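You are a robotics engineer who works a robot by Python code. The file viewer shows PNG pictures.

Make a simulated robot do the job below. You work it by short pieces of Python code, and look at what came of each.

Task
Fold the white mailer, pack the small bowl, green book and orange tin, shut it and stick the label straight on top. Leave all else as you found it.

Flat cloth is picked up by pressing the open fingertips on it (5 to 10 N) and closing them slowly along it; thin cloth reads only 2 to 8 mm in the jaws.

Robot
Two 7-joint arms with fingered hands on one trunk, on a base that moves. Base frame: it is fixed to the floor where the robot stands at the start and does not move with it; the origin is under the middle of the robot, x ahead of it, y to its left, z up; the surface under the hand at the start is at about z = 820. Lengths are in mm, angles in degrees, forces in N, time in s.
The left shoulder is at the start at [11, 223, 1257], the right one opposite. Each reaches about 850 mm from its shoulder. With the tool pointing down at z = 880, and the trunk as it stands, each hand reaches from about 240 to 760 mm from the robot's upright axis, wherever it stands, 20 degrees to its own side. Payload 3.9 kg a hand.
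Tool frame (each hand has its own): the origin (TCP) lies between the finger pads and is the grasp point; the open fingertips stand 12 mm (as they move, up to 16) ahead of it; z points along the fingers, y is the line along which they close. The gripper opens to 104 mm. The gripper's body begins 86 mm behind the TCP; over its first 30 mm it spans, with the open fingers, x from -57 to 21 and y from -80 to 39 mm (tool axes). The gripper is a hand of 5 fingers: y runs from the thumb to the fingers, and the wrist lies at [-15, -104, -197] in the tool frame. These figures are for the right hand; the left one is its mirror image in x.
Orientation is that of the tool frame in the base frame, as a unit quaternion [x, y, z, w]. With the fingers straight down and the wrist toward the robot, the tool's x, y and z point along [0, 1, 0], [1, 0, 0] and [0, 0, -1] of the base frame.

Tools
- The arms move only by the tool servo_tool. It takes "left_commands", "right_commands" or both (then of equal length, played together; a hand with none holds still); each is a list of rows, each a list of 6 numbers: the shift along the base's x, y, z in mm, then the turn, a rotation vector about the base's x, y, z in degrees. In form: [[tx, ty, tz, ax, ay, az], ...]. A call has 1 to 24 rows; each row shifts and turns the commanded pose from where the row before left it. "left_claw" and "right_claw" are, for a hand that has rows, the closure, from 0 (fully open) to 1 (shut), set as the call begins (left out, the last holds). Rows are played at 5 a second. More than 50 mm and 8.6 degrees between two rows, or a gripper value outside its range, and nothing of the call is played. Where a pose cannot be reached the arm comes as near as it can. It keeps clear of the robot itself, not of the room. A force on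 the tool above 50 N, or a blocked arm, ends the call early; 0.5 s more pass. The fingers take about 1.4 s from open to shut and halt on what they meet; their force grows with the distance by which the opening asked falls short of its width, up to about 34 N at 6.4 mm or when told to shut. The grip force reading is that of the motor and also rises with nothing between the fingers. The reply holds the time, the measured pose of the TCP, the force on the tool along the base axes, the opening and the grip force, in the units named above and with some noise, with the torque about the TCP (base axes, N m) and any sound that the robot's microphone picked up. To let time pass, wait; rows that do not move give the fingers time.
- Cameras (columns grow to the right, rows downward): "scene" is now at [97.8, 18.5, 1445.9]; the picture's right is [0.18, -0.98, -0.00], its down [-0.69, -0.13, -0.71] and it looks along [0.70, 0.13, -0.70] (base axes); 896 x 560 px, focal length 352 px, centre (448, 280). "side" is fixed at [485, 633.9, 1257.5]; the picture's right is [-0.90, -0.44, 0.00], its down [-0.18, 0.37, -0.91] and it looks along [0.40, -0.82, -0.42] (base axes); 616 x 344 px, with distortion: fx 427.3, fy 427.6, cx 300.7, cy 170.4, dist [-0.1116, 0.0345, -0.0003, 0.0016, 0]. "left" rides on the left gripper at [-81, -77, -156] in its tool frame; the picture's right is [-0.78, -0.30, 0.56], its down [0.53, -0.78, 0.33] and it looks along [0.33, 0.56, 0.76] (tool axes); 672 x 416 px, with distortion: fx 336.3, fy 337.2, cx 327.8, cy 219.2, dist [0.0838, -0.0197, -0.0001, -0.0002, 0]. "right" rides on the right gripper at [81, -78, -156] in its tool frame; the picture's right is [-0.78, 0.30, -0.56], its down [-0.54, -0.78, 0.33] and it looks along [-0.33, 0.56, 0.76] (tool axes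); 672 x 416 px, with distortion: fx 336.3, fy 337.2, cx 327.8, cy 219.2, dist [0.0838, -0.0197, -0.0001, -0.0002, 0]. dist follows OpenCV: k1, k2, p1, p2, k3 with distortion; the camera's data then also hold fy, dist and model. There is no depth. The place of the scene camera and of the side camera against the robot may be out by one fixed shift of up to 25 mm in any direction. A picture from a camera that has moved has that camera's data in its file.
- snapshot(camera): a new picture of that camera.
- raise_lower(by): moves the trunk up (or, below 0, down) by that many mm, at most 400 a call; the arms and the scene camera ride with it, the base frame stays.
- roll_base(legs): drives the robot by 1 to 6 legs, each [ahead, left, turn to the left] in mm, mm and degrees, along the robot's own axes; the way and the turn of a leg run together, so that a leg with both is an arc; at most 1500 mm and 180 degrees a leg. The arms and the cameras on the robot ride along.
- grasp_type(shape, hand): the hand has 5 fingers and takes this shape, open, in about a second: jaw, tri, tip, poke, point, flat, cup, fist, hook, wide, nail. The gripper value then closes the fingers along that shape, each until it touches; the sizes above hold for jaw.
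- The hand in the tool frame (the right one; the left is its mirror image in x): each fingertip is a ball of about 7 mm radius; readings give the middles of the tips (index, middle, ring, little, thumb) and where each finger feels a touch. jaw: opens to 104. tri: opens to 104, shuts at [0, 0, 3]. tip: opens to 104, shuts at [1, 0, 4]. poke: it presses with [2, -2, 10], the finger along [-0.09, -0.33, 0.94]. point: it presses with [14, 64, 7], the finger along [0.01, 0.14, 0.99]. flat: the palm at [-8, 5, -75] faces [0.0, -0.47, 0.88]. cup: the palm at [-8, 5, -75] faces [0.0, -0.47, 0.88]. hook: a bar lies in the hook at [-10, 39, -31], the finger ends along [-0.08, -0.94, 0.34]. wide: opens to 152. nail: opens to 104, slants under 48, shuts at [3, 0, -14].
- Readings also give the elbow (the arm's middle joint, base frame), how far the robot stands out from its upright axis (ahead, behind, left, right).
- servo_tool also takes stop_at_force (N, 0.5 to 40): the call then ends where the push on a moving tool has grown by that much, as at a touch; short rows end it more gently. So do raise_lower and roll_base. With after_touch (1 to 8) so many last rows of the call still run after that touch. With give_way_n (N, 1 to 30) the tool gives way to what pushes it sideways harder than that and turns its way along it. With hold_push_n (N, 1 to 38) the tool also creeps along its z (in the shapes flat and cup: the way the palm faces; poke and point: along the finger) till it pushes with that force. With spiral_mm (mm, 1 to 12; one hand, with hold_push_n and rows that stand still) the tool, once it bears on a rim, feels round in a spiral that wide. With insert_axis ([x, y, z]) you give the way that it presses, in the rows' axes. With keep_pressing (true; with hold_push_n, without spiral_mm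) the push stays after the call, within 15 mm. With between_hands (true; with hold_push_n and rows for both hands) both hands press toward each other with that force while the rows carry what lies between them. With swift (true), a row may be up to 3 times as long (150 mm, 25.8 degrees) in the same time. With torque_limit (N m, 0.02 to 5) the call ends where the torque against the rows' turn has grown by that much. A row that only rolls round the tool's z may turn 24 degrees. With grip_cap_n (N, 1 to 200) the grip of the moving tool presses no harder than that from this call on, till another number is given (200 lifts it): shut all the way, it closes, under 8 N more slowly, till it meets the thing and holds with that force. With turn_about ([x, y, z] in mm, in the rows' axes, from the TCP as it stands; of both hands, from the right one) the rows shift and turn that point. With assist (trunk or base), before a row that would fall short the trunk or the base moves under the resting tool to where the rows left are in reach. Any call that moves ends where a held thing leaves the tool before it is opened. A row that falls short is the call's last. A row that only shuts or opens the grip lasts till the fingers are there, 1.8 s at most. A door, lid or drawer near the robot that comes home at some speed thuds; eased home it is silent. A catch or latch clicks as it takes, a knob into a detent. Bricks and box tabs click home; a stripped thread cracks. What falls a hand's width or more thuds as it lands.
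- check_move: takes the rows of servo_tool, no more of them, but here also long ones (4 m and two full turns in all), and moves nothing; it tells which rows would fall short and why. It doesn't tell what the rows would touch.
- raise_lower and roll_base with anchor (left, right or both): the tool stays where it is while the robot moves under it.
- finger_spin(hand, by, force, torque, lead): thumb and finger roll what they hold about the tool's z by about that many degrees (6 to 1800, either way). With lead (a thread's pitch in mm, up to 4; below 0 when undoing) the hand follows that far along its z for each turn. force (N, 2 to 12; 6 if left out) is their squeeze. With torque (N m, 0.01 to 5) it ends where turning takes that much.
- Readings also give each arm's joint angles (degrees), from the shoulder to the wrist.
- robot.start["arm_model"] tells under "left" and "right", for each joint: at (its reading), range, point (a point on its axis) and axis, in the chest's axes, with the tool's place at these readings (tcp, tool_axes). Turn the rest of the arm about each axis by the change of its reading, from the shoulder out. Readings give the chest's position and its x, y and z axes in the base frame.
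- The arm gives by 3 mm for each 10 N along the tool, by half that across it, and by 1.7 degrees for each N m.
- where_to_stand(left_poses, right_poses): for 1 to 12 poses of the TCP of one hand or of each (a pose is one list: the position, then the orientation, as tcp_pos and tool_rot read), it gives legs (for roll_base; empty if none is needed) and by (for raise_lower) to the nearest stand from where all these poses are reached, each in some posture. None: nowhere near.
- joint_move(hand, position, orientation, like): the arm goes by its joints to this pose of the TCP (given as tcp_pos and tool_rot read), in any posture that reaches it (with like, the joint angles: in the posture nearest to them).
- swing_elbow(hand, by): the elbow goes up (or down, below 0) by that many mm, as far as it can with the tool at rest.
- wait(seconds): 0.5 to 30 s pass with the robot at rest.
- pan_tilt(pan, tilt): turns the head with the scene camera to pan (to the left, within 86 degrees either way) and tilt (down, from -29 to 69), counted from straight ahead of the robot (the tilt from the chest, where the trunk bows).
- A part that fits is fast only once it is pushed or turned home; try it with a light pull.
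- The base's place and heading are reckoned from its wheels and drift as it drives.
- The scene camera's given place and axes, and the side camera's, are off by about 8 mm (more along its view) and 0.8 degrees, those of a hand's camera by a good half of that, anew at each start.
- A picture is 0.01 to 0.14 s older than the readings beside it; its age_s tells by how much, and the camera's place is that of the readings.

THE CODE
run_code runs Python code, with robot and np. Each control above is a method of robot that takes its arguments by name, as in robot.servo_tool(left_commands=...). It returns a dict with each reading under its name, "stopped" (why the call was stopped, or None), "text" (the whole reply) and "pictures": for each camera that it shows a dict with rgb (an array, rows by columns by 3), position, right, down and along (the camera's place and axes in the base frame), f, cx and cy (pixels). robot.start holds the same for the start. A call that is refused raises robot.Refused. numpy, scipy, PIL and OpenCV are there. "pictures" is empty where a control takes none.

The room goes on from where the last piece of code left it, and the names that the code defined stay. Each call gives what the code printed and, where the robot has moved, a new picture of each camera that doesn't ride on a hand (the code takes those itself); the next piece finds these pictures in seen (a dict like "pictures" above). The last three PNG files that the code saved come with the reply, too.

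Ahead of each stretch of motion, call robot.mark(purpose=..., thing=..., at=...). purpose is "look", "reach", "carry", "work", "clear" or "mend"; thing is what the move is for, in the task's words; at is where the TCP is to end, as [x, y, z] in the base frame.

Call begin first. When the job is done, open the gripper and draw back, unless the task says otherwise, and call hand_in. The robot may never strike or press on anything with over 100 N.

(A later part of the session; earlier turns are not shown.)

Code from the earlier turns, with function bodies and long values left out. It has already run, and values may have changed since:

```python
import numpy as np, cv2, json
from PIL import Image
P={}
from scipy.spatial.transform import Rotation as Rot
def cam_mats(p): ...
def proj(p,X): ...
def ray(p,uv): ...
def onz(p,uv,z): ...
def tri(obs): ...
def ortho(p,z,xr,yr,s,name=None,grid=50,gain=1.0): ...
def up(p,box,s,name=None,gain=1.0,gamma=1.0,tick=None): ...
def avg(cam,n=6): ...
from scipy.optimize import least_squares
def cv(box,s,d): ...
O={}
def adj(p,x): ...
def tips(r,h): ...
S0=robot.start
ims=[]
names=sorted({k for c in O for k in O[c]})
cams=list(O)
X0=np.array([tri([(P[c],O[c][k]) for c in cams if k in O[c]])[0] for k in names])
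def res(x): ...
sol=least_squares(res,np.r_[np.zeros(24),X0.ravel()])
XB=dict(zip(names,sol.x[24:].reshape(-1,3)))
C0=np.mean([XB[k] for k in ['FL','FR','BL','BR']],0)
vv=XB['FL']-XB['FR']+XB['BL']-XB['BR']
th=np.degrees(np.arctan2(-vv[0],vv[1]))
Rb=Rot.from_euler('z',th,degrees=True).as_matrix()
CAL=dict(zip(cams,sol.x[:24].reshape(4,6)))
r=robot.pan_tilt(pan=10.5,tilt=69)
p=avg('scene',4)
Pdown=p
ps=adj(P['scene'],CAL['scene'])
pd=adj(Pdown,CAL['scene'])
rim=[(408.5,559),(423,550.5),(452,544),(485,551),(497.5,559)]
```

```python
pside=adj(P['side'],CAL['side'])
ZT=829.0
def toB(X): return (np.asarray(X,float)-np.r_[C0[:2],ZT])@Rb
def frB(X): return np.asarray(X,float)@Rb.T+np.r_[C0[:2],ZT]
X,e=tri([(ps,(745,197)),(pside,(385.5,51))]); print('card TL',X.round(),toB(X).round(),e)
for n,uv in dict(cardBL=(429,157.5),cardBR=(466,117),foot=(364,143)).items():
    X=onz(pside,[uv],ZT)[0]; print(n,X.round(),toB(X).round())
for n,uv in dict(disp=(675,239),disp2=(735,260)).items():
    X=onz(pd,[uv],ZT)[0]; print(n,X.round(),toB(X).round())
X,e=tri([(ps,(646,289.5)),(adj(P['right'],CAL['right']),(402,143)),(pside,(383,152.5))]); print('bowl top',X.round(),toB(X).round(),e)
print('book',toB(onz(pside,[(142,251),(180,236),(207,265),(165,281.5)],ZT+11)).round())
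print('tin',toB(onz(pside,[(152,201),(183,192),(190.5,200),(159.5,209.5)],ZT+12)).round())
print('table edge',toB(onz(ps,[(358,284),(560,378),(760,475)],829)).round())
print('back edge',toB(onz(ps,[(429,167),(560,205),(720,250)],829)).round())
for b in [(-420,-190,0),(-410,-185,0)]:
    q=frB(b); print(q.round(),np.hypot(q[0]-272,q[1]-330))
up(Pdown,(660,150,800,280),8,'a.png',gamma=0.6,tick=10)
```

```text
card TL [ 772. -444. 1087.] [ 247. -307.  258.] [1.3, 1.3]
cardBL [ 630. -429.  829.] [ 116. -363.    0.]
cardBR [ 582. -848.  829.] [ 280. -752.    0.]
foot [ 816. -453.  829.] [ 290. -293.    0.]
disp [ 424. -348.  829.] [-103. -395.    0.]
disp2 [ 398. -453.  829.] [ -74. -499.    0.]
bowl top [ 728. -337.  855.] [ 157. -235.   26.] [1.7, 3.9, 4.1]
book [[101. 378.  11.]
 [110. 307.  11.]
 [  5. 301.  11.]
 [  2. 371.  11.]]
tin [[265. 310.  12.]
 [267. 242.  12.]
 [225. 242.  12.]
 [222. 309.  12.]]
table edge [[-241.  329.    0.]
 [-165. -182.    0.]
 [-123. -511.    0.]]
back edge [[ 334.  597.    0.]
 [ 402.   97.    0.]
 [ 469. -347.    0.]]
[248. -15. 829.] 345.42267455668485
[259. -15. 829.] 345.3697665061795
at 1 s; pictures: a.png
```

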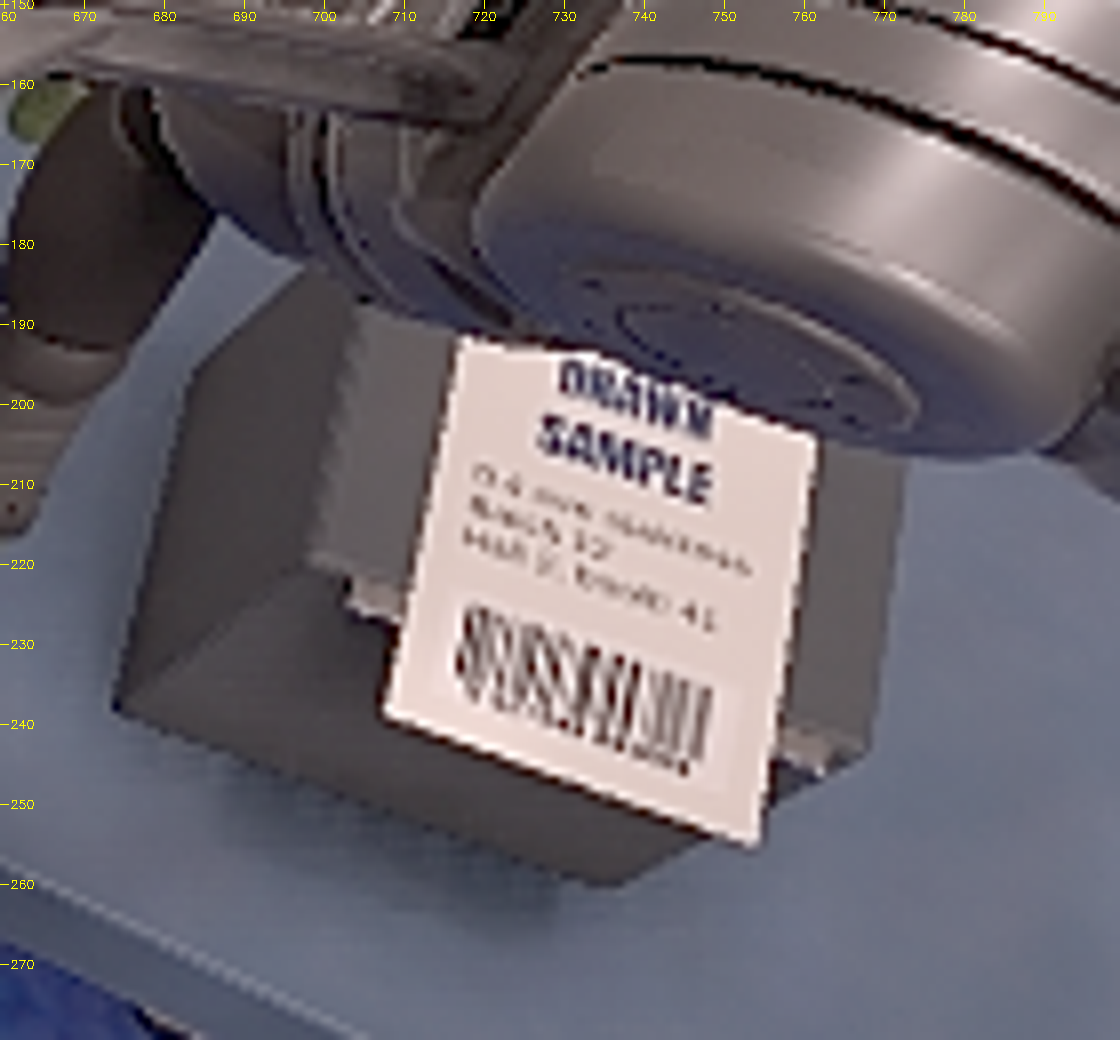

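```python
AM=robot.start['arm_model']
def rodr(a,t):
    K=np.array([[0,-a[2],a[1]],[a[2],0,-a[0]],[-a[1],a[0],0]]); return np.eye(3)+np.sin(t)*K+(1-np.cos(t))*K@K
MOD={h:dict(at=np.array(AM[h]['at']),rng=np.array(AM[h]['range']),pt=np.array(AM[h]['point']),ax=np.array(AM[h]['axis'])/np.linalg.norm(AM[h]['axis'],axis=1,keepdims=True),tcp=np.array(AM[h]['tcp']),R=Rot.from_matrix(np.array(AM[h]['tool_axes']).T).as_matrix()) for h in AM}
def fk(h,q):
    m=MOD[h];R=np.eye(3);t=np.zeros(3);pts=[];axs=[]
    for i in range(7):
        pts.append(R@m['pt'][i]+t);axs.append(R@m['ax'][i])
        Ri=rodr(m['ax'][i],np.radians(q[i]-m['at'][i])); t=R@(m['pt'][i]-Ri@m['pt'][i])+t; R=R@Ri
    return R@m['tcp']+t,R@m['R'],np.array(pts),np.array(axs)
def ik(h,p,Rt,q0,it=80):
    m=MOD[h];q=np.array(q0,float);lo,hi=m['rng'].T;mid=(lo+hi)/2;hw=(hi-lo)/2
    for k in range(it):
        x,R,pts,axs=fk(h,q); e=np.r_[(p-x)/300,Rot.from_matrix(Rt@R.T).as_rotvec()]
        J=np.vstack([np.cross(axs,x-pts).T/300,axs.T]); Ji=J.T@np.linalg.inv(J@J.T+1e-3*np.eye(6))
        g=-((q-mid)/hw)**5*0.3*(k<it-12)
        dq=Ji@e+(np.eye(7)-Ji@J)@g
        dq*=min(1,0.3/(abs(dq).max()+1e-9)); q=np.clip(q+np.degrees(dq),lo+1,hi-1)
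    x,R,pts,axs=fk(h,q)
    return q,np.linalg.norm(p-x)+np.degrees(np.linalg.norm(Rot.from_matrix(Rt@R.T).as_rotvec()))*3,pts
R0=np.array([[0,1,0],[1,0,0],[0,0,-1.]]).T
def ori(yaw=0,pitch=0,roll=0):
    # box frame; pitch>0: fingers point forward (wrist lower); roll>0: fingers point to the left
    return Rot.from_euler('ZYX',[yaw,-pitch,roll],degrees=True).as_matrix()@R0
print(ori(0,20,0)[:,2],ori(0,0,20)[:,2],ori(90,0,0)[:,1])
tests=[('right',(-140,-60,5),(0,20,0)),('right',(-60,-60,70),(0,-20,0)),('left',(0,0,10),(-90,0,0)),('right',(0,0,10),(90,0,0)),('left',(0,116,40),(-90,0,0)),('right',(0,116,40),(90,0,0)),('right',(0,-116,40),(90,0,0)),('left',(0,-116,40),(-90,0,0)),('left',(-60,200,5),(0,20,0)),('left',(190,150,5),(-45,20,0)),('right',(190,-150,5),(45,20,0)),('left',(245,275,10),(0,0,0)),('left',(245,275,10),(0,15,0)),('left',(55,340,10),(-90,0,0)),('left',(55,340,10),(90,0,0)),('right',(157,-235,15),(0,0,0)),('left',(60,116,150),(-60,40,0)),('right',(60,-116,150),(60,40,0)),('right',(-80,-440,70),(0,60,0))]
for stand in [(-420,-190,0),(-420,-190,15),(-420,-190,28)]:
    Rs=Rot.from_euler('z',stand[2],degrees=True).as_matrix(); ch=np.r_[stand[:2],1256.5-ZT]+Rs@np.array([-27,-2,0])
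    print('stand',stand)
    for h,p,o in tests:
        q,e,pts=ik(h,Rs.T@(np.array(p)-ch),Rs.T@ori(*o),MOD[h]['at'])
        mg=np.minimum(q-MOD[h]['rng'][:,0],MOD[h]['rng'][:,1]-q)
        print(h[0],p,o,'err %.0f'%e,'margin %.0f j%d'%(mg.min(),mg.argmin()+1),'elbow',(Rs@pts[3]+ch).round())
```

```text
[ 0.34202014  0.         -0.93969262] [ 0.          0.34202014 -0.93969262] [2.22044605e-16 1.00000000e+00 0.00000000e+00]
stand (-420, -190, 0)
r (-140, -60, 5) (0, 20, 0) err 0 margin 15 j2 elbow [-419. -352.  106.]
r (-60, -60, 70) (0, -20, 0) err 0 margin 20 j2 elbow [ -98. -376.  329.]
l (0, 0, 10) (-90, 0, 0) err 0 margin 47 j6 elbow [-250.  248.  239.]
r (0, 0, 10) (90, 0, 0) err 0 margin 17 j2 elbow [-139. -362.  248.]
l (0, 116, 40) (-90, 0, 0) err 0 margin 40 j6 elbow [-277.  291.  275.]
r (0, 116, 40) (90, 0, 0) err 130 margin 1 j2 elbow [-143. -273.  296.]
r (0, -116, 40) (90, 0, 0) err 0 margin 38 j2 elbow [-142. -480.  248.]
l (0, -116, 40) (-90, 0, 0) err 0 margin 49 j6 elbow [-202.  200.  237.]
l (-60, 200, 5) (0, 20, 0) err 0 margin 30 j4 elbow [-528.  208.  178.]
l (190, 150, 5) (-45, 20, 0) err 0 margin 32 j4 elbow [-192.  175.  226.]
r (190, -150, 5) (45, 20, 0) err 0 margin 35 j2 elbow [-129. -464.  264.]
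l (245, 275, 10) (0, 0, 0) err 22 margin 1 j4 elbow [-123.  153.  320.]
l (245, 275, 10) (0, 15, 0) err 0 margin 28 j4 elbow [-181.  184.  246.]
l (55, 340, 10) (-90, 0, 0) err 46 margin 16 j6 elbow [-199.  249.  300.]
l (55, 340, 10) (90, 0, 0) err 0 margin 31 j2 elbow [-221.   89.  164.]
r (157, -235, 15) (0, 0, 0) err 0 margin 38 j2 elbow [-142. -479.  247.]
l (60, 116, 150) (-60, 40, 0) err 0 margin 38 j6 elbow [-319.  228.  180.]
r (60, -116, 150) (60, 40, 0) err 0 margin 45 j4 elbow [-163. -572.  277.]
r (-80, -440, 70) (0, 60, 0) err 0 margin 28 j4 elbow [-426. -681.  238.]
stand (-420, -190, 15)
r (-140, -60, 5) (0, 20, 0) err 0 margin 17 j2 elbow [-393. -361.  106.]
r (-60, -60, 70) (0, -20, 0) err 0 margin 29 j6 elbow [ -37. -369.  339.]
l (0, 0, 10) (-90, 0, 0) err 0 margin 43 j6 elbow [-267.  210.  242.]
r (0, 0, 10) (90, 0, 0) err 0 margin 36 j2 elbow [ -85. -389.  236.]
l (0, 116, 40) (-90, 0, 0) err 0 margin 35 j6 elbow [-284.  254.  275.]
r (0, 116, 40) (90, 0, 0) err 0 margin 15 j2 elbow [ -93. -269.  277.]
r (0, -116, 40) (90, 0, 0) err 0 margin 48 j4 elbow [ -90. -504.  256.]
l (0, -116, 40) (-90, 0, 0) err 0 margin 39 j2 elbow [-231.  166.  246.]
l (-60, 200, 5) (0, 20, 0) err 0 margin 38 j4 elbow [-528.  222.  171.]
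l (190, 150, 5) (-45, 20, 0) err 39 margin 1 j4 elbow [-187.  142.  300.]
r (190, -150, 5) (45, 20, 0) err 0 margin 56 j2 elbow [ -93. -504.  252.]
l (245, 275, 10) (0, 0, 0) err 92 margin 1 j4 elbow [-176.  129.  314.]
l (245, 275, 10) (0, 15, 0) err 58 margin 3 j4 elbow [-190.  142.  293.]
l (55, 340, 10) (-90, 0, 0) err 85 margin 1 j4 elbow [-210.  213.  340.]
l (55, 340, 10) (90, 0, 0) err 0 margin 32 j2 elbow [-247.  140.  211.]
r (157, -235, 15) (0, 0, 0) err 0 margin 45 j6 elbow [ -95. -512.  253.]
l (60, 116, 150) (-60, 40, 0) err 0 margin 37 j6 elbow [-318.  213.  202.]
r (60, -116, 150) (60, 40, 0) err 0 margin 32 j4 elbow [-130. -587.  268.]
r (-80, -440, 70) (0, 60, 0) err 0 margin 25 j4 elbow [-346. -689.  266.]
stand (-420, -190, 28)
r (-140, -60, 5) (0, 20, 0) err 0 margin 18 j2 elbow [-373. -367.  108.]
r (-60, -60, 70) (0, -20, 0) err 0 margin 26 j6 elbow [  11. -356.  340.]
l (0, 0, 10) (-90, 0, 0) err 0 margin 30 j2 elbow [-278.  163.  257.]
r (0, 0, 10) (90, 0, 0) err 0 margin 52 j2 elbow [ -36. -401.  241.]
l (0, 116, 40) (-90, 0, 0) err 0 margin 31 j6 elbow [-283.  198.  288.]
r (0, 116, 40) (90, 0, 0) err 0 margin 33 j2 elbow [ -39. -286.  261.]
r (0, -116, 40) (90, 0, 0) err 0 margin 37 j4 elbow [ -43. -515.  280.]
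l (0, -116, 40) (-90, 0, 0) err 0 margin 23 j2 elbow [-254.  125.  263.]
l (-60, 200, 5) (0, 20, 0) err 0 margin 47 j4 elbow [-528.  192.  154.]
l (190, 150, 5) (-45, 20, 0) err 95 margin 18 j4 elbow [-254.  128.  265.]
r (190, -150, 5) (45, 20, 0) err 0 margin 57 j4 elbow [ -58. -523.  263.]
l (245, 275, 10) (0, 0, 0) err 156 margin 1 j4 elbow [-224.  104.  306.]
l (245, 275, 10) (0, 15, 0) err 161 margin 14 j4 elbow [-242.  118.  278.]
l (55, 340, 10) (-90, 0, 0) err 140 margin 1 j4 elbow [-255.  195.  346.]
l (55, 340, 10) (90, 0, 0) err 15 margin 1 j4 elbow [-222.  123.  328.]
r (157, -235, 15) (0, 0, 0) err 0 margin 44 j6 elbow [ -53. -527.  275.]
l (60, 116, 150) (-60, 40, 0) err 0 margin 34 j6 elbow [-311.  189.  241.]
r (60, -116, 150) (60, 40, 0) err 0 margin 23 j4 elbow [ -97. -594.  287.]
r (-80, -440, 70) (0, 60, 0) err 0 margin 17 j6 elbow [-282. -677.  284.]
at 1 s; pictures: none, as the robot has not moved
```

```python
from scipy.spatial.transform import Slerp
ST={'r':r}
def upd(r):
    if 'left_tcp_pos' in r: ST['r']=r
    return r
def pose(h):
    r=ST['r']; return np.array(r[h+'_tcp_pos'],float),Rot.from_quat(r[h+'_tool_rot']).as_matrix()
def poseB(h):
    p,R=pose(h); return toB(p),Rb.T@R
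def eul(R):
    e=Rot.from_matrix(R@R0.T).as_euler('ZYX',degrees=True); return np.array([e[0],-e[1],e[2]])
def tipsB(h): return toB(tips(ST['r'],h))
def sample(wps,step,astep,n=None,ease=True):
    # wps: list of (p,R); returns evenly timed poses along the polyline
    d=[max(np.linalg.norm(b[0]-a[0])/step,np.degrees(Rot.from_matrix(b[1]@a[1].T).magnitude())/astep,1e-6) for a,b in zip(wps,wps[1:])]
    s=np.r_[0,np.cumsum(d)]
    if n is None: n=max(1,int(np.ceil(s[-1]))+(1 if ease and s[-1]>2 else 0))
    if ease and n>=4:
        w=np.ones(n); w[0]=w[-1]=0.5
    else: w=np.ones(n)
    t=np.r_[0,np.cumsum(w)]/w.sum()*s[-1]; t[-1]=s[-1]
    sl=Slerp(s,Rot.from_matrix([x[1] for x in wps])); Ps=np.array([x[0] for x in wps])
    return [(np.array([np.interp(x,s,Ps[:,i]) for i in range(3)]),sl(x).as_matrix()) for x in t]
def torows(ps):
    return [[float(x) for x in np.r_[b[0]-a[0],np.degrees(Rot.from_matrix(b[1]@a[1].T).as_rotvec())]] for a,b in zip(ps,ps[1:])]
def show(r=None):
    r=r or ST['r']
    print('t',r['time'],'stopped',r['stopped'])
    for h in ['left','right']:
        p,R=poseB(h)
        print(h[0],'B',p.round(1),'ypr',eul(R).round(1),'F',(np.array(r[h+'_contact_force'])@Rb).round(1),'M',(np.array(r[h+'_moment'])@Rb).round(2),'w',r[h+'_gripper_width'],'g',r[h+'_grip_force'],r[h+'_shape'])
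    known=('time','left_tcp','left_tool','left_contact_force:','left_moment','left_grip','left_shape','left_fingertips','left_joint','left_elbow','right_tcp','right_tool','right_contact_force:','right_moment','right_grip','right_shape','right_fingertips','right_joint','right_elbow','trunk travel','robot x','stands out','chest','head pan')
    for l in r['text'].split('\n'):
        if not l.startswith(known): print('  |',l)
def plan(L=None,R=None,step=35,astep=7,start=None,frame='B',n=None,ease=True):
    W={}
    for h,w in (('left',L),('right',R)):
        if w is None: continue
        w=[((frB(p),Rb@o) if frame=='B' else (np.array(p,float),o)) for p,o in w]
        s0=pose(h) if not start or h not in start else (frB(start[h][0]),Rb@start[h][1])
        W[h]=[s0]+w
    if n is None: n=max(len(sample(w,step,astep,ease=ease))-1 for w in W.values())
    return {h+'_commands':torows(sample(w,step,astep,n,ease)) for h,w in W.items()}
def check(rows):
    c=robot.check_move(**rows); print('CHECK:',c['text'][:900]); return c
def play(rows,quiet=False,tail=0,**kw):
    if tail: rows={k:v+[[0.]*6]*tail for k,v in rows.items()}
    n=len(next(iter(rows.values())))
    for i in range(0,n,24):
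        r=upd(robot.servo_tool(**{k:v[i:i+24] for k,v in rows.items()},**kw))
        if r['stopped']: break
    if not quiet: show(r)
    return r
def mark(purpose,thing,b): robot.mark(purpose=purpose,thing=thing,at=[round(float(x)) for x in frB(b)])
def rz(a): return Rot.from_euler('z',a,degrees=True).as_matrix()
# ready poses in the robot's own frame
Lp=[((335,235,975),ori(-5,10,0))]; Rp=[((450,30,975),ori(70,0,0))]
rows=plan(Lp,Rp,frame='W'); c=check(rows); print(c.keys())
```

```text
CHECK: left hand would fall short: row 11, 12 (row 11: joint 4 at its end (1 is at the shoulder); short by 7.0 mm and 0.0 degrees; the last pose is in reach with the trunk moved by -300.0 mm; with assist the robot looks for a place from which the rows are in reach)
left fingertips at the last pose, as now bent (base frame): [[391.0, 223.0, 984.0], [393.0, 240.0, 983.0], [395.0, 257.0, 987.0], [390.0, 273.0, 1005.0], [276.0, 240.0, 964.0]]
right fingertips at the last pose, as now bent (base frame): [[463.0, 87.0, 974.0], [479.0, 82.0, 973.0], [495.0, 76.0, 977.0], [508.0, 69.0, 996.0], [428.0, -25.0, 975.0]]
dict_keys(['stopped', 'text', 'left hand would fall short', 'left fingertips at the last pose, as now bent (base frame)', 'right fingertips at the last pose, as now bent (base frame)', 'pictures'])
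at 1 s; pictures: scene, side
```

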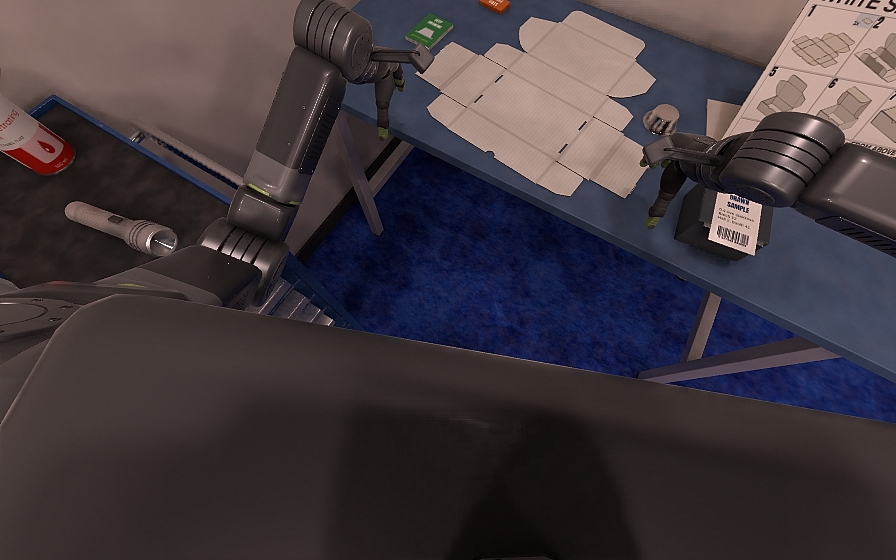

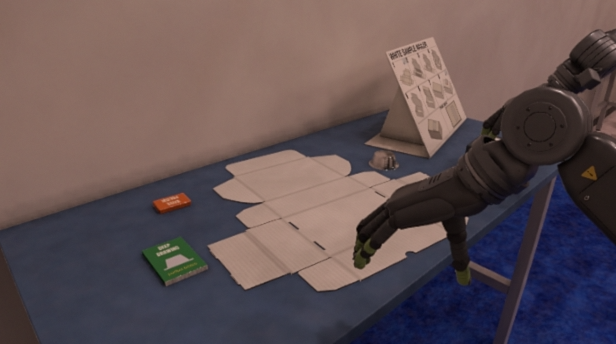

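```python
Lp=[((365,260,945),ori(-5,10,0))]; Rp=[((450,-40,960),ori(65,0,0))]
rows=plan(Lp,Rp,frame='W'); c=check(rows)
assert 'fall short' not in c['text']
tgt=frB((-440,-198,0)); hd=th+5
x0,y0,h0=ST['r']['robot x, y, heading']
d=rz(hd).T@np.r_[tgt[0]-x0,tgt[1]-y0,0]
print(tgt,hd,d,np.hypot(tgt[0]-272,tgt[1]-330))
robot.mark(purpose='reach',thing='white mailer',at=[round(float(x)) for x in (rz(hd)@np.array([450,-40,960.])+np.r_[tgt[:2],0])])
play(rows)
r=upd(robot.roll_base(legs=[[0,0,float(hd-h0)],[float(d[0]),float(d[1]),0]])); show()
print(r['robot x, y, heading'],r['stands out'])
r=upd(robot.pan_tilt(pan=15,tilt=50))
```

```text
CHECK: every row is in reach
left fingertips at the last pose, as now bent (base frame): [[420.0, 248.0, 954.0], [423.0, 265.0, 953.0], [425.0, 282.0, 957.0], [420.0, 298.0, 975.0], [306.0, 265.0, 934.0]]
right fingertips at the last pose, as now bent (base frame): [[468.0, 16.0, 959.0], [484.0, 9.0, 958.0], [499.0, 2.0, 962.0], [512.0, -6.0, 981.0], [424.0, -93.0, 960.0]]
[226.45892053 -11.73301841 829.        ] -24.38209713493072 [212.9511558   83.08782573   0.        ] 344.75418168639004
t 3.6 stopped stopped in row 10 (left hand): the arm was blocked (forearm on something outside); the commanded pose is now the measured one
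l B [-407.6  116.6  116.2] ypr [25.7  7.5 -0.2] F [ 0.5  0.2 -0.1] M [-0.    0.01  0.03] w 103.7 g 0.0 jaw
r B [-209.6 -160.2  128.4] ypr [78.5  0.2  0.2] F [ 0.2  0.2 -0.6] M [ 0.06 -0.04  0.02] w 103.6 g 0.0 jaw
  | left joints allow a turn about the tool's z of: [230.0, -80.0]
  | right joints allow a turn about the tool's z of: [150.0, -180.0]
  | the left forearm leant on something, up to 19 N
  | stops so far: 1
  | stopped in row 10 (left hand): the arm was blocked (forearm on something outside); the commanded pose is now the measured one
t 5.9 stopped stopped in leg 1: the robot was blocked (the scanner: something stands in an arm's way); the commanded pose is now the measured one
l B [-408.7  116.3  117.4] ypr [25.7  7.5 -0.2] F [-0.5 -0.1  0.1] M [-0.   -0.01  0.01] w 103.7 g 0.0 jaw
r B [-210.1 -158.4  130.7] ypr [78.5  0.1  0.1] F [0.4 0.1 0.2] M [ 0.03 -0.01 -0.01] w 103.6 g 0.0 jaw
  | the left forearm leant on something, up to 13 N
  | stops so far: 2
  | stopped in leg 1: the robot was blocked (the scanner: something stands in an arm's way); the commanded pose is now the measured one
[-2.0, 0.4, 0.3] [527.0, 317.0, 460.0, 508.0]
at 7 s; pictures: scene, side
```

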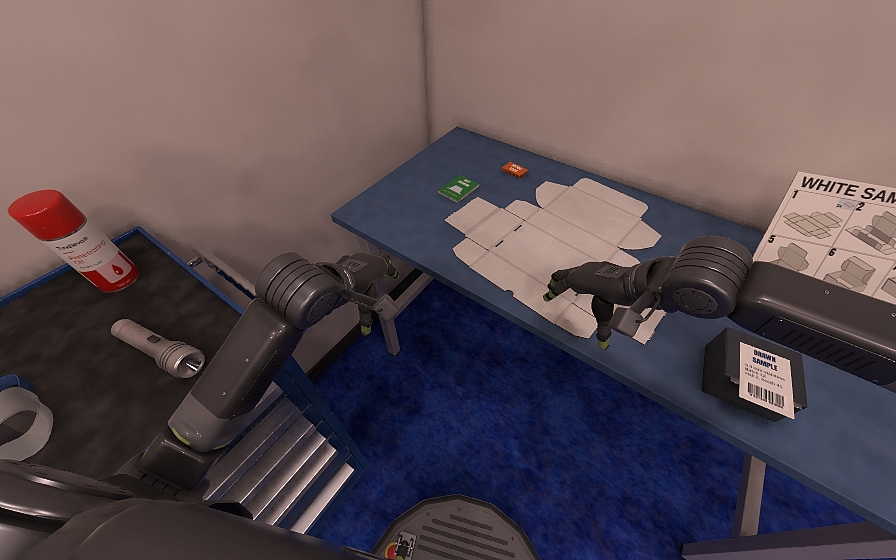

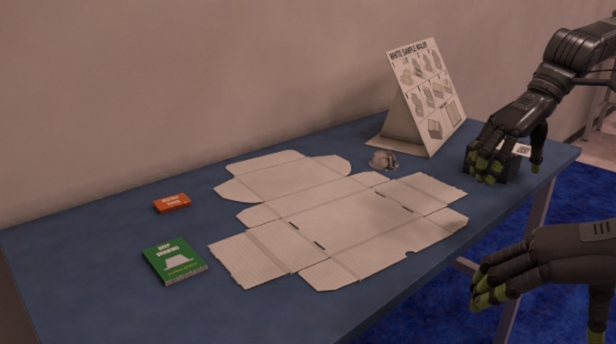

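```python
r=ST['r']; print(r['text'])
def chestT(r=None):
    r=r or ST['r']; return np.array(r['chest position'],float),np.array(r['chest axes'],float).T
def armpts(h,r=None):
    r=r or ST['r']; c,A=chestT(r); x,R,pts,axs=fk(h,r[h+'_joint angles']); return pts@A.T+c, A@x+c
print(armpts('left')[0].round(), armpts('left')[1])
p=avg('scene',4); P1=p; print({k:v for k,v in p.items() if k!='rgb'})
up(p,(0,180,560,560),2.8,'a.png',gamma=0.6,tick=20)
PS1=avg('side',4)
```

```text
time: 7.2
left_tcp_pos: [407.9, 246.8, 946.4]
left_tool_rot: [0.728, 0.683, 0.044, 0.049]
left_contact_force: [0.0, 0.7, -0.1]
left_moment: [-0.02, 0.02, 0.01]
left_gripper_width: 103.7
left_grip_force: 0.1
left_shape: jaw
left_fingertips: [[-6.2, 58.2, 3.2], [10.5, 59.4, 3.3], [28.1, 60.0, -0.4], [43.0, 57.5, -19.7], [-0.5, -59.1, 2.2]]
left_joint angles: [2.8, 30.4, -6.9, 130.0, 19.8, -81.5, 21.3]
left_elbow: [44.7, 384.3, 979.9]
right_tcp_pos: [446.1, -89.9, 959.8]
right_tool_rot: [0.349, 0.937, 0.001, -0.001]
right_contact_force: [0.5, 0.0, 0.2]
right_moment: [-0.01, 0.03, -0.03]
right_gripper_width: 103.6
right_grip_force: 0.1
right_shape: jaw
right_fingertips: [[5.5, 57.6, 2.7], [-11.8, 59.2, 3.9], [-28.1, 58.3, 0.2], [-43.2, 57.2, -18.6], [-0.2, -59.4, 1.5]]
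right_joint angles: [73.5, 45.7, -88.1, 110.1, 63.1, -49.3, 21.1]
right_elbow: [244.4, -445.4, 1189.1]
trunk travel left (down, up): [-373.0, 19.0]
robot x, y, heading: [-2.0, 0.4, 0.3]
stands out: [527.0, 317.0, 460.0, 508.0]
chest position: [-29.1, -0.4, 1258.1]
chest axes: [[1.0, 0.0009, -0.0024], [-0.0009, 1.0, 0.0003], [0.0024, -0.0003, 1.0]]
head pan, tilt: [15.0, 50.0]
stops so far: 2
[[   9.  154. 1259.]
 [   9.  224. 1259.]
 [  13.  273. 1174.]
 [  43.  387.  976.]
 [ 127.  355. 1015.]
 [ 278.  272. 1127.]
 [ 317.  269. 1088.]] [406.86472769 247.56709233 945.35792368]
{'position': array([  87.8,   25.4, 1438.1]), 'right': array([ 2.592e-01, -9.658e-01, -9.000e-04]), 'down': array([-0.7413, -0.1984, -0.6412]), 'along': array([ 0.6191,  0.1669, -0.7674]), 'f': 351.7, 'cx': 448.0, 'cy': 280.0, 'age_s': 0.036}
at 7 s; pictures: a.png
```

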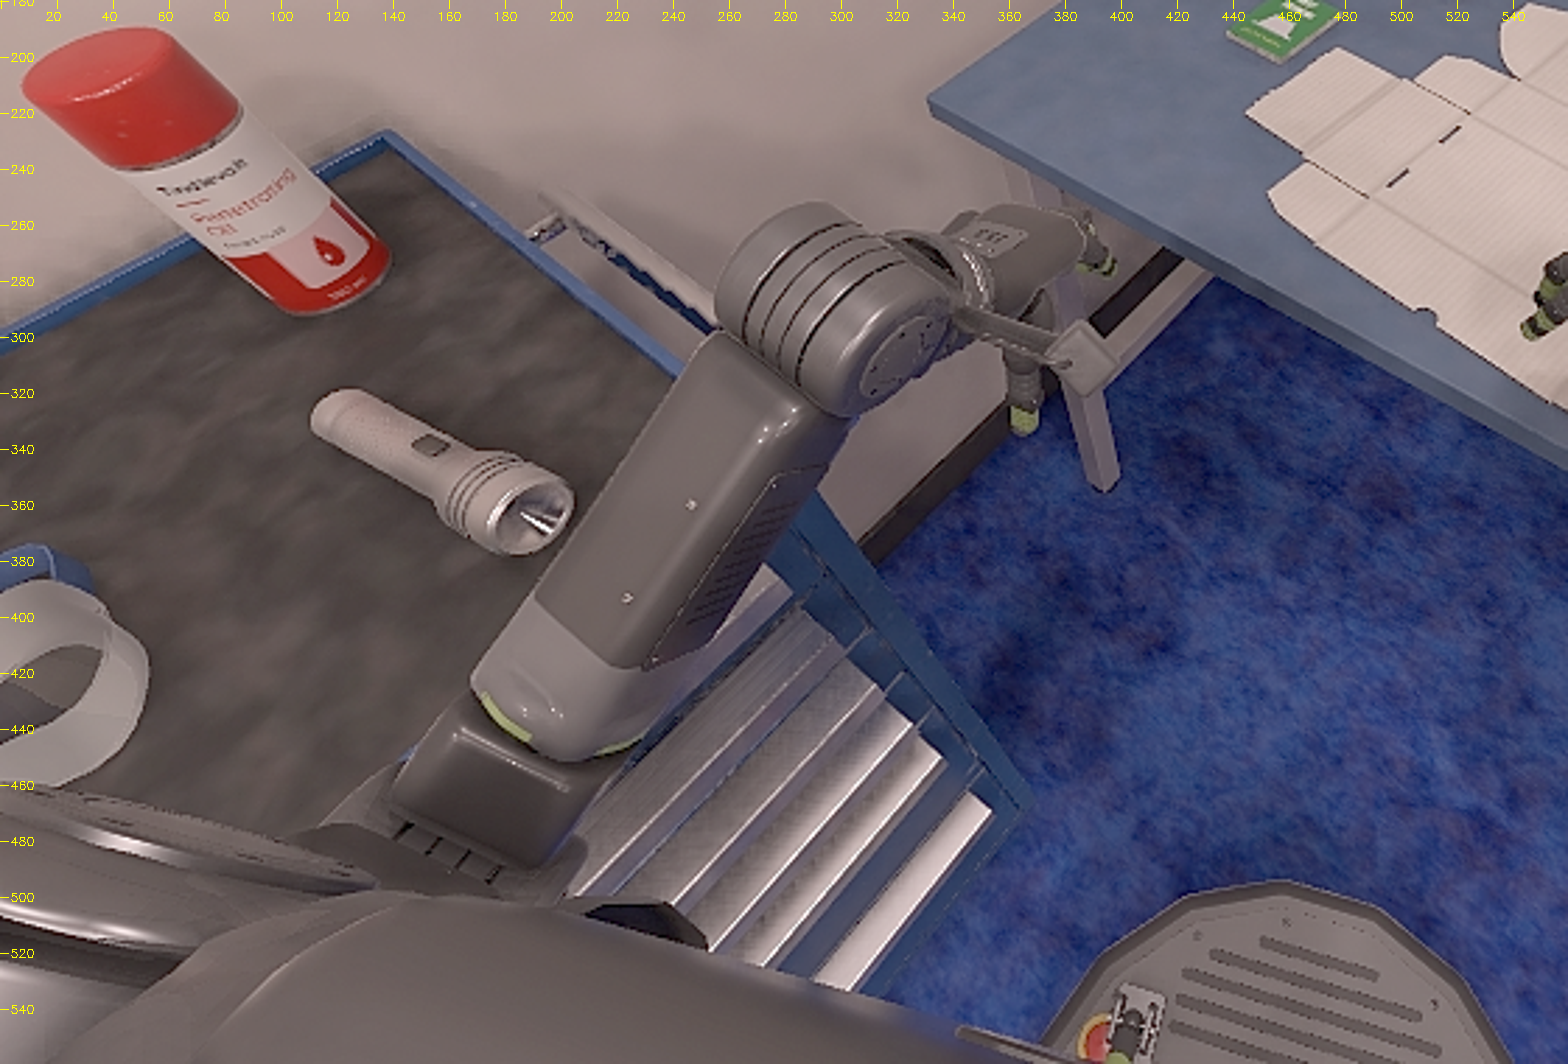

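```python
p1=adj(P1,CAL['scene'])
def px(box,s,c): return (box[0]+c[0]/s-.5,box[1]+c[1]/s-.5)
A=lambda c:px((0,230),3,c); Bd=lambda c:px((0,0),1.8,c); Cc=lambda c:px((0,180),2.8,c)
print('far corner',tri([(ps,A((302,157))),(pd,Bd((96,171))),(p1,Cc((386,129)))]))
print('torch bulb',tri([(ps,A((468,606))),(pd,Bd((294,441))),(p1,Cc((538,519)))]))
print('torch switch',tri([(ps,A((339,519))),(pd,Bd((208,395))),(p1,Cc((430,445)))]))
print('can drop',tri([(ps,A((225,300))),(pd,Bd((89,266))),(p1,Cc((326,251)))]))
for z in [900,920,940,960]:
    print(z,'rim',onz(p1,[Cc((386,129)),Cc((675,372)),Cc((818,492)),Cc((408,752))],z)[:,:2].round().tolist())
    print('   torch, tape',onz(p1,[Cc((520,510)),Cc((140,680))],z+20)[:,:2].round().tolist())
for z in [100,150,200,250]:
    print(z,'foot',onz(p1,[Cc((1034,803)),Cc((885,1005))],z)[:,:2].round().tolist())
for z in [200,250,300]:
    q=onz(p1,[Cc(c) for c in [(1040,1042),(1085,978),(1130,935),(1190,900),(1285,880),(1382,905),(1470,968),(1530,1060)]],z); print(z,'base',q[:,:2].round().tolist(),np.hypot(q[:,0]+2,q[:,1]).round())
```

```text
far corner (array([491.70279379, 861.42757099, 917.622968  ]), [2.0, 1.9, 0.2])
torch bulb (array([222.54407415, 490.60188987, 929.85983208]), [3.1, 4.5, 2.3])
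torch switch (array([251.97908925, 592.61029884, 926.49627952]), [1.7, 2.0, 0.7])
can drop (array([367.87445177, 786.88367304, 924.62247481]), [1.0, 0.2, 1.2])
900 rim [[505.0, 889.0], [348.0, 503.0], [291.0, 363.0], [105.0, 491.0]]
   torch, tape [[230.0, 514.0], [99.0, 638.0]]
920 rim [[490.0, 858.0], [338.0, 486.0], [283.0, 351.0], [104.0, 474.0]]
   torch, tape [[224.0, 495.0], [98.0, 615.0]]
940 rim [[474.0, 826.0], [328.0, 468.0], [275.0, 338.0], [103.0, 457.0]]
   torch, tape [[218.0, 477.0], [97.0, 592.0]]
960 rim [[458.0, 795.0], [318.0, 451.0], [267.0, 326.0], [102.0, 440.0]]
   torch, tape [[212.0, 458.0], [96.0, 568.0]]
100 foot [[288.0, 371.0], [59.0, 453.0]]
150 foot [[280.0, 358.0], [60.0, 437.0]]
200 foot [[272.0, 346.0], [61.0, 422.0]]
250 foot [[264.0, 333.0], [61.0, 406.0]]
200 base [[71.0, 256.0], [132.0, 231.0], [179.0, 198.0], [225.0, 145.0], [268.0, 50.0], [271.0, -57.0], [238.0, -155.0], [177.0, -220.0]] [267. 267. 268. 269. 275. 279. 285. 284.]
250 base [[72.0, 247.0], [130.0, 223.0], [175.0, 191.0], [219.0, 141.0], [260.0, 49.0], [263.0, -53.0], [231.0, -147.0], [173.0, -210.0]] [258. 259. 260. 262. 267. 270. 276. 274.]
300 base [[72.0, 238.0], [127.0, 215.0], [171.0, 184.0], [213.0, 136.0], [253.0, 48.0], [255.0, -50.0], [225.0, -140.0], [169.0, -200.0]] [249. 251. 253. 254. 259. 262. 267. 263.]
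at 7 s; pictures: none, as the robot has not moved
```

```python
robot.mark(purpose='mend',thing='left elbow off the tool cart',at=[408,247,964])
r=upd(robot.raise_lower(by=18)); show(); print(r['left_elbow'])
if not r['stopped']:
    r=upd(robot.swing_elbow(hand='left',by=130)); show(); print(r['left_elbow'],r['left_joint angles'],r['stands out'])
```

```text
t 8.1 stopped None
l B [-408.   118.1  132.3] ypr [25.7  7.5 -0.2] F [ 0.6 -0.   1.2] M [-0.01 -0.    0.  ] w 103.7 g 0.0 jaw
r B [-208.5 -156.4  147.6] ypr [78.5  0.1  0.1] F [ 0.3 -0.1 -0.7] M [-0.04  0.01  0.  ] w 103.6 g 0.1 jaw
  | the left forearm leant on something, up to 31 N
  | stops so far: 2
[44.8, 394.2, 1000.6]
t 9.4 stopped None
l B [-408.3  117.7  134.8] ypr [25.9  7.7 -0. ] F [-0.3 -1.  -0.1] M [-0.02 -0.   -0.01] w 103.7 g 0.1 jaw
r B [-209.3 -156.8  148.3] ypr [78.5  0.1  0.1] F [-0.   0.2 -0.6] M [-0.    0.01  0.03] w 103.6 g 0.0 jaw
  | stops so far: 2
[88.1, 505.0, 1125.2] [21.9, 61.2, -40.6, 130.0, 24.2, -67.7, 55.7] [527.0, 300.0, 582.0, 503.0]
at 9 s; pictures: scene, side
```

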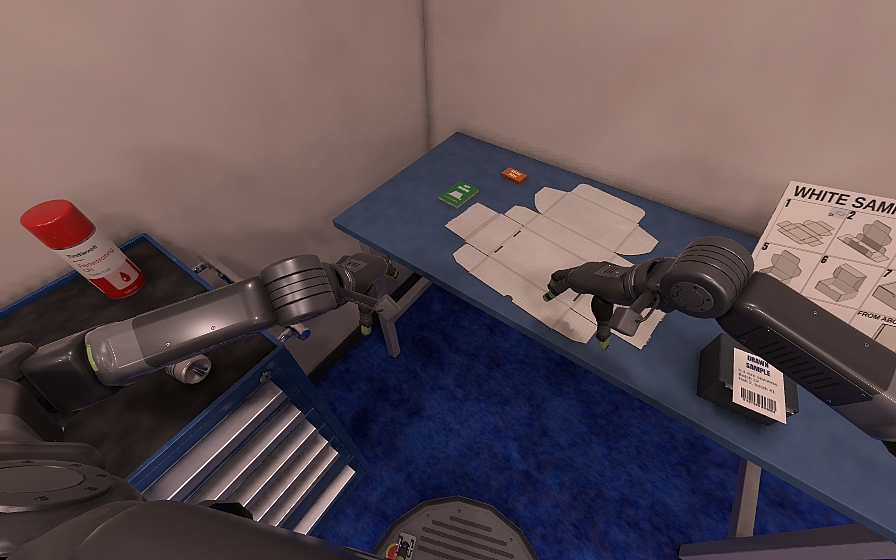

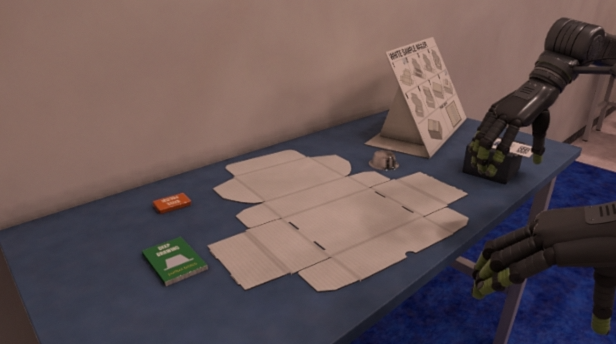

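```python
class Halt(Exception): pass
def ok(r,allow=()):
    if r['stopped'] and not any(a in r['stopped'] for a in allow): raise Halt(r['stopped'])
    return r
x0,y0,h0=ST['r']['robot x, y, heading']
tgt=frB((-435,-190,0)); d=rz(hd).T@np.r_[tgt[0]-x0,tgt[1]-y0,0]
print(tgt,np.hypot(tgt[0]-278,tgt[1]-340))
robot.mark(purpose='reach',thing='white mailer',at=[round(float(x)) for x in (rz(hd)@np.array([446,-90,978.])+np.r_[tgt[:2],0])])
r=upd(robot.roll_base(legs=[[0,0,float(hd-h0)],[float(d[0]),float(d[1]),0]])); show()
print(r['robot x, y, heading'],r['stands out'],r['left_elbow'],r['right_elbow'])
```

```text
[234.74080838  -7.21523868 829.        ] 349.89967080447616
t 13.0 stopped None
l B [-51.8  93.2 132.2] ypr [ 1.7  7.5 -0.2] F [ 0.4  0.1 -0.8] M [-0.01  0.03  0.02] w 103.7 g 0.0 jaw
r B [  16.5 -240.   147. ] ypr [54.3 -0.1  0.1] F [0.3 0.1 0. ] M [-0.03 -0.03 -0.05] w 103.6 g 0.0 jaw
  | stops so far: 2
[232.6, -5.9, -24.2] [528.0, 300.0, 582.0, 503.0] [516.6, 419.4, 1126.1] [256.8, -490.8, 1136.1]
at 13 s; pictures: scene, side
```

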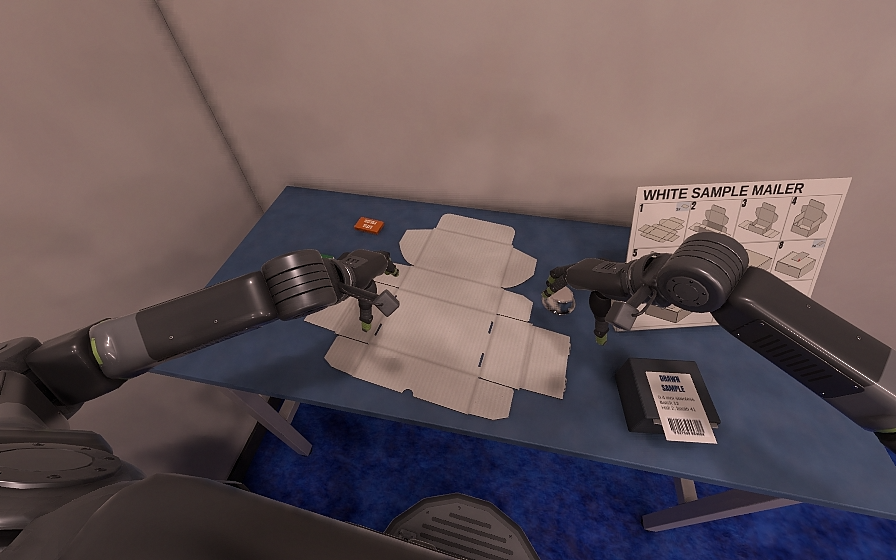

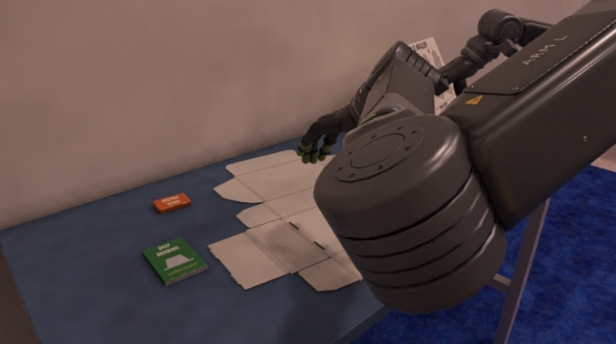

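```python
mark('reach','white mailer, front wall',(-52,93,132))
r=ok(upd(robot.grasp_type(shape='nail',hand='left'))); show(); print(r['left_fingertips'])
P2={c:avg(c,4) for c in ['scene','left','right','side']}; S2=ST['r']
up(P2['left'],(0,0,672,416),2.4,'a.png',tick=20,gamma=0.8)
up(P2['right'],(0,0,672,416),2.4,'b.png',tick=20,gamma=0.8)
up(P2['scene'],(290,195,590,430),5.3,'c.png',tick=20,gamma=0.8)
```

```text
t 13.9 stopped None
l B [-53.7  93.2 133.8] ypr [ 1.7  7.6 -0. ] F [-0.8 -0.1 -0.2] M [-0.   -0.01 -0.02] w 101.7 g 0.1 nail
r B [  15.2 -240.4  148.2] ypr [54.3  0.   0.2] F [-0.   0.7 -0.5] M [0.   0.   0.01] w 103.6 g 0.1 jaw
  | stops so far: 2
[[0.1, 56.2, 2.4], [9.2, -3.3, -43.4], [24.9, -8.3, -50.9], [35.7, -7.7, -54.7], [-0.5, -59.1, 2.2]]
at 14 s; pictures: scene, side, a.png, b.png, c.png
```

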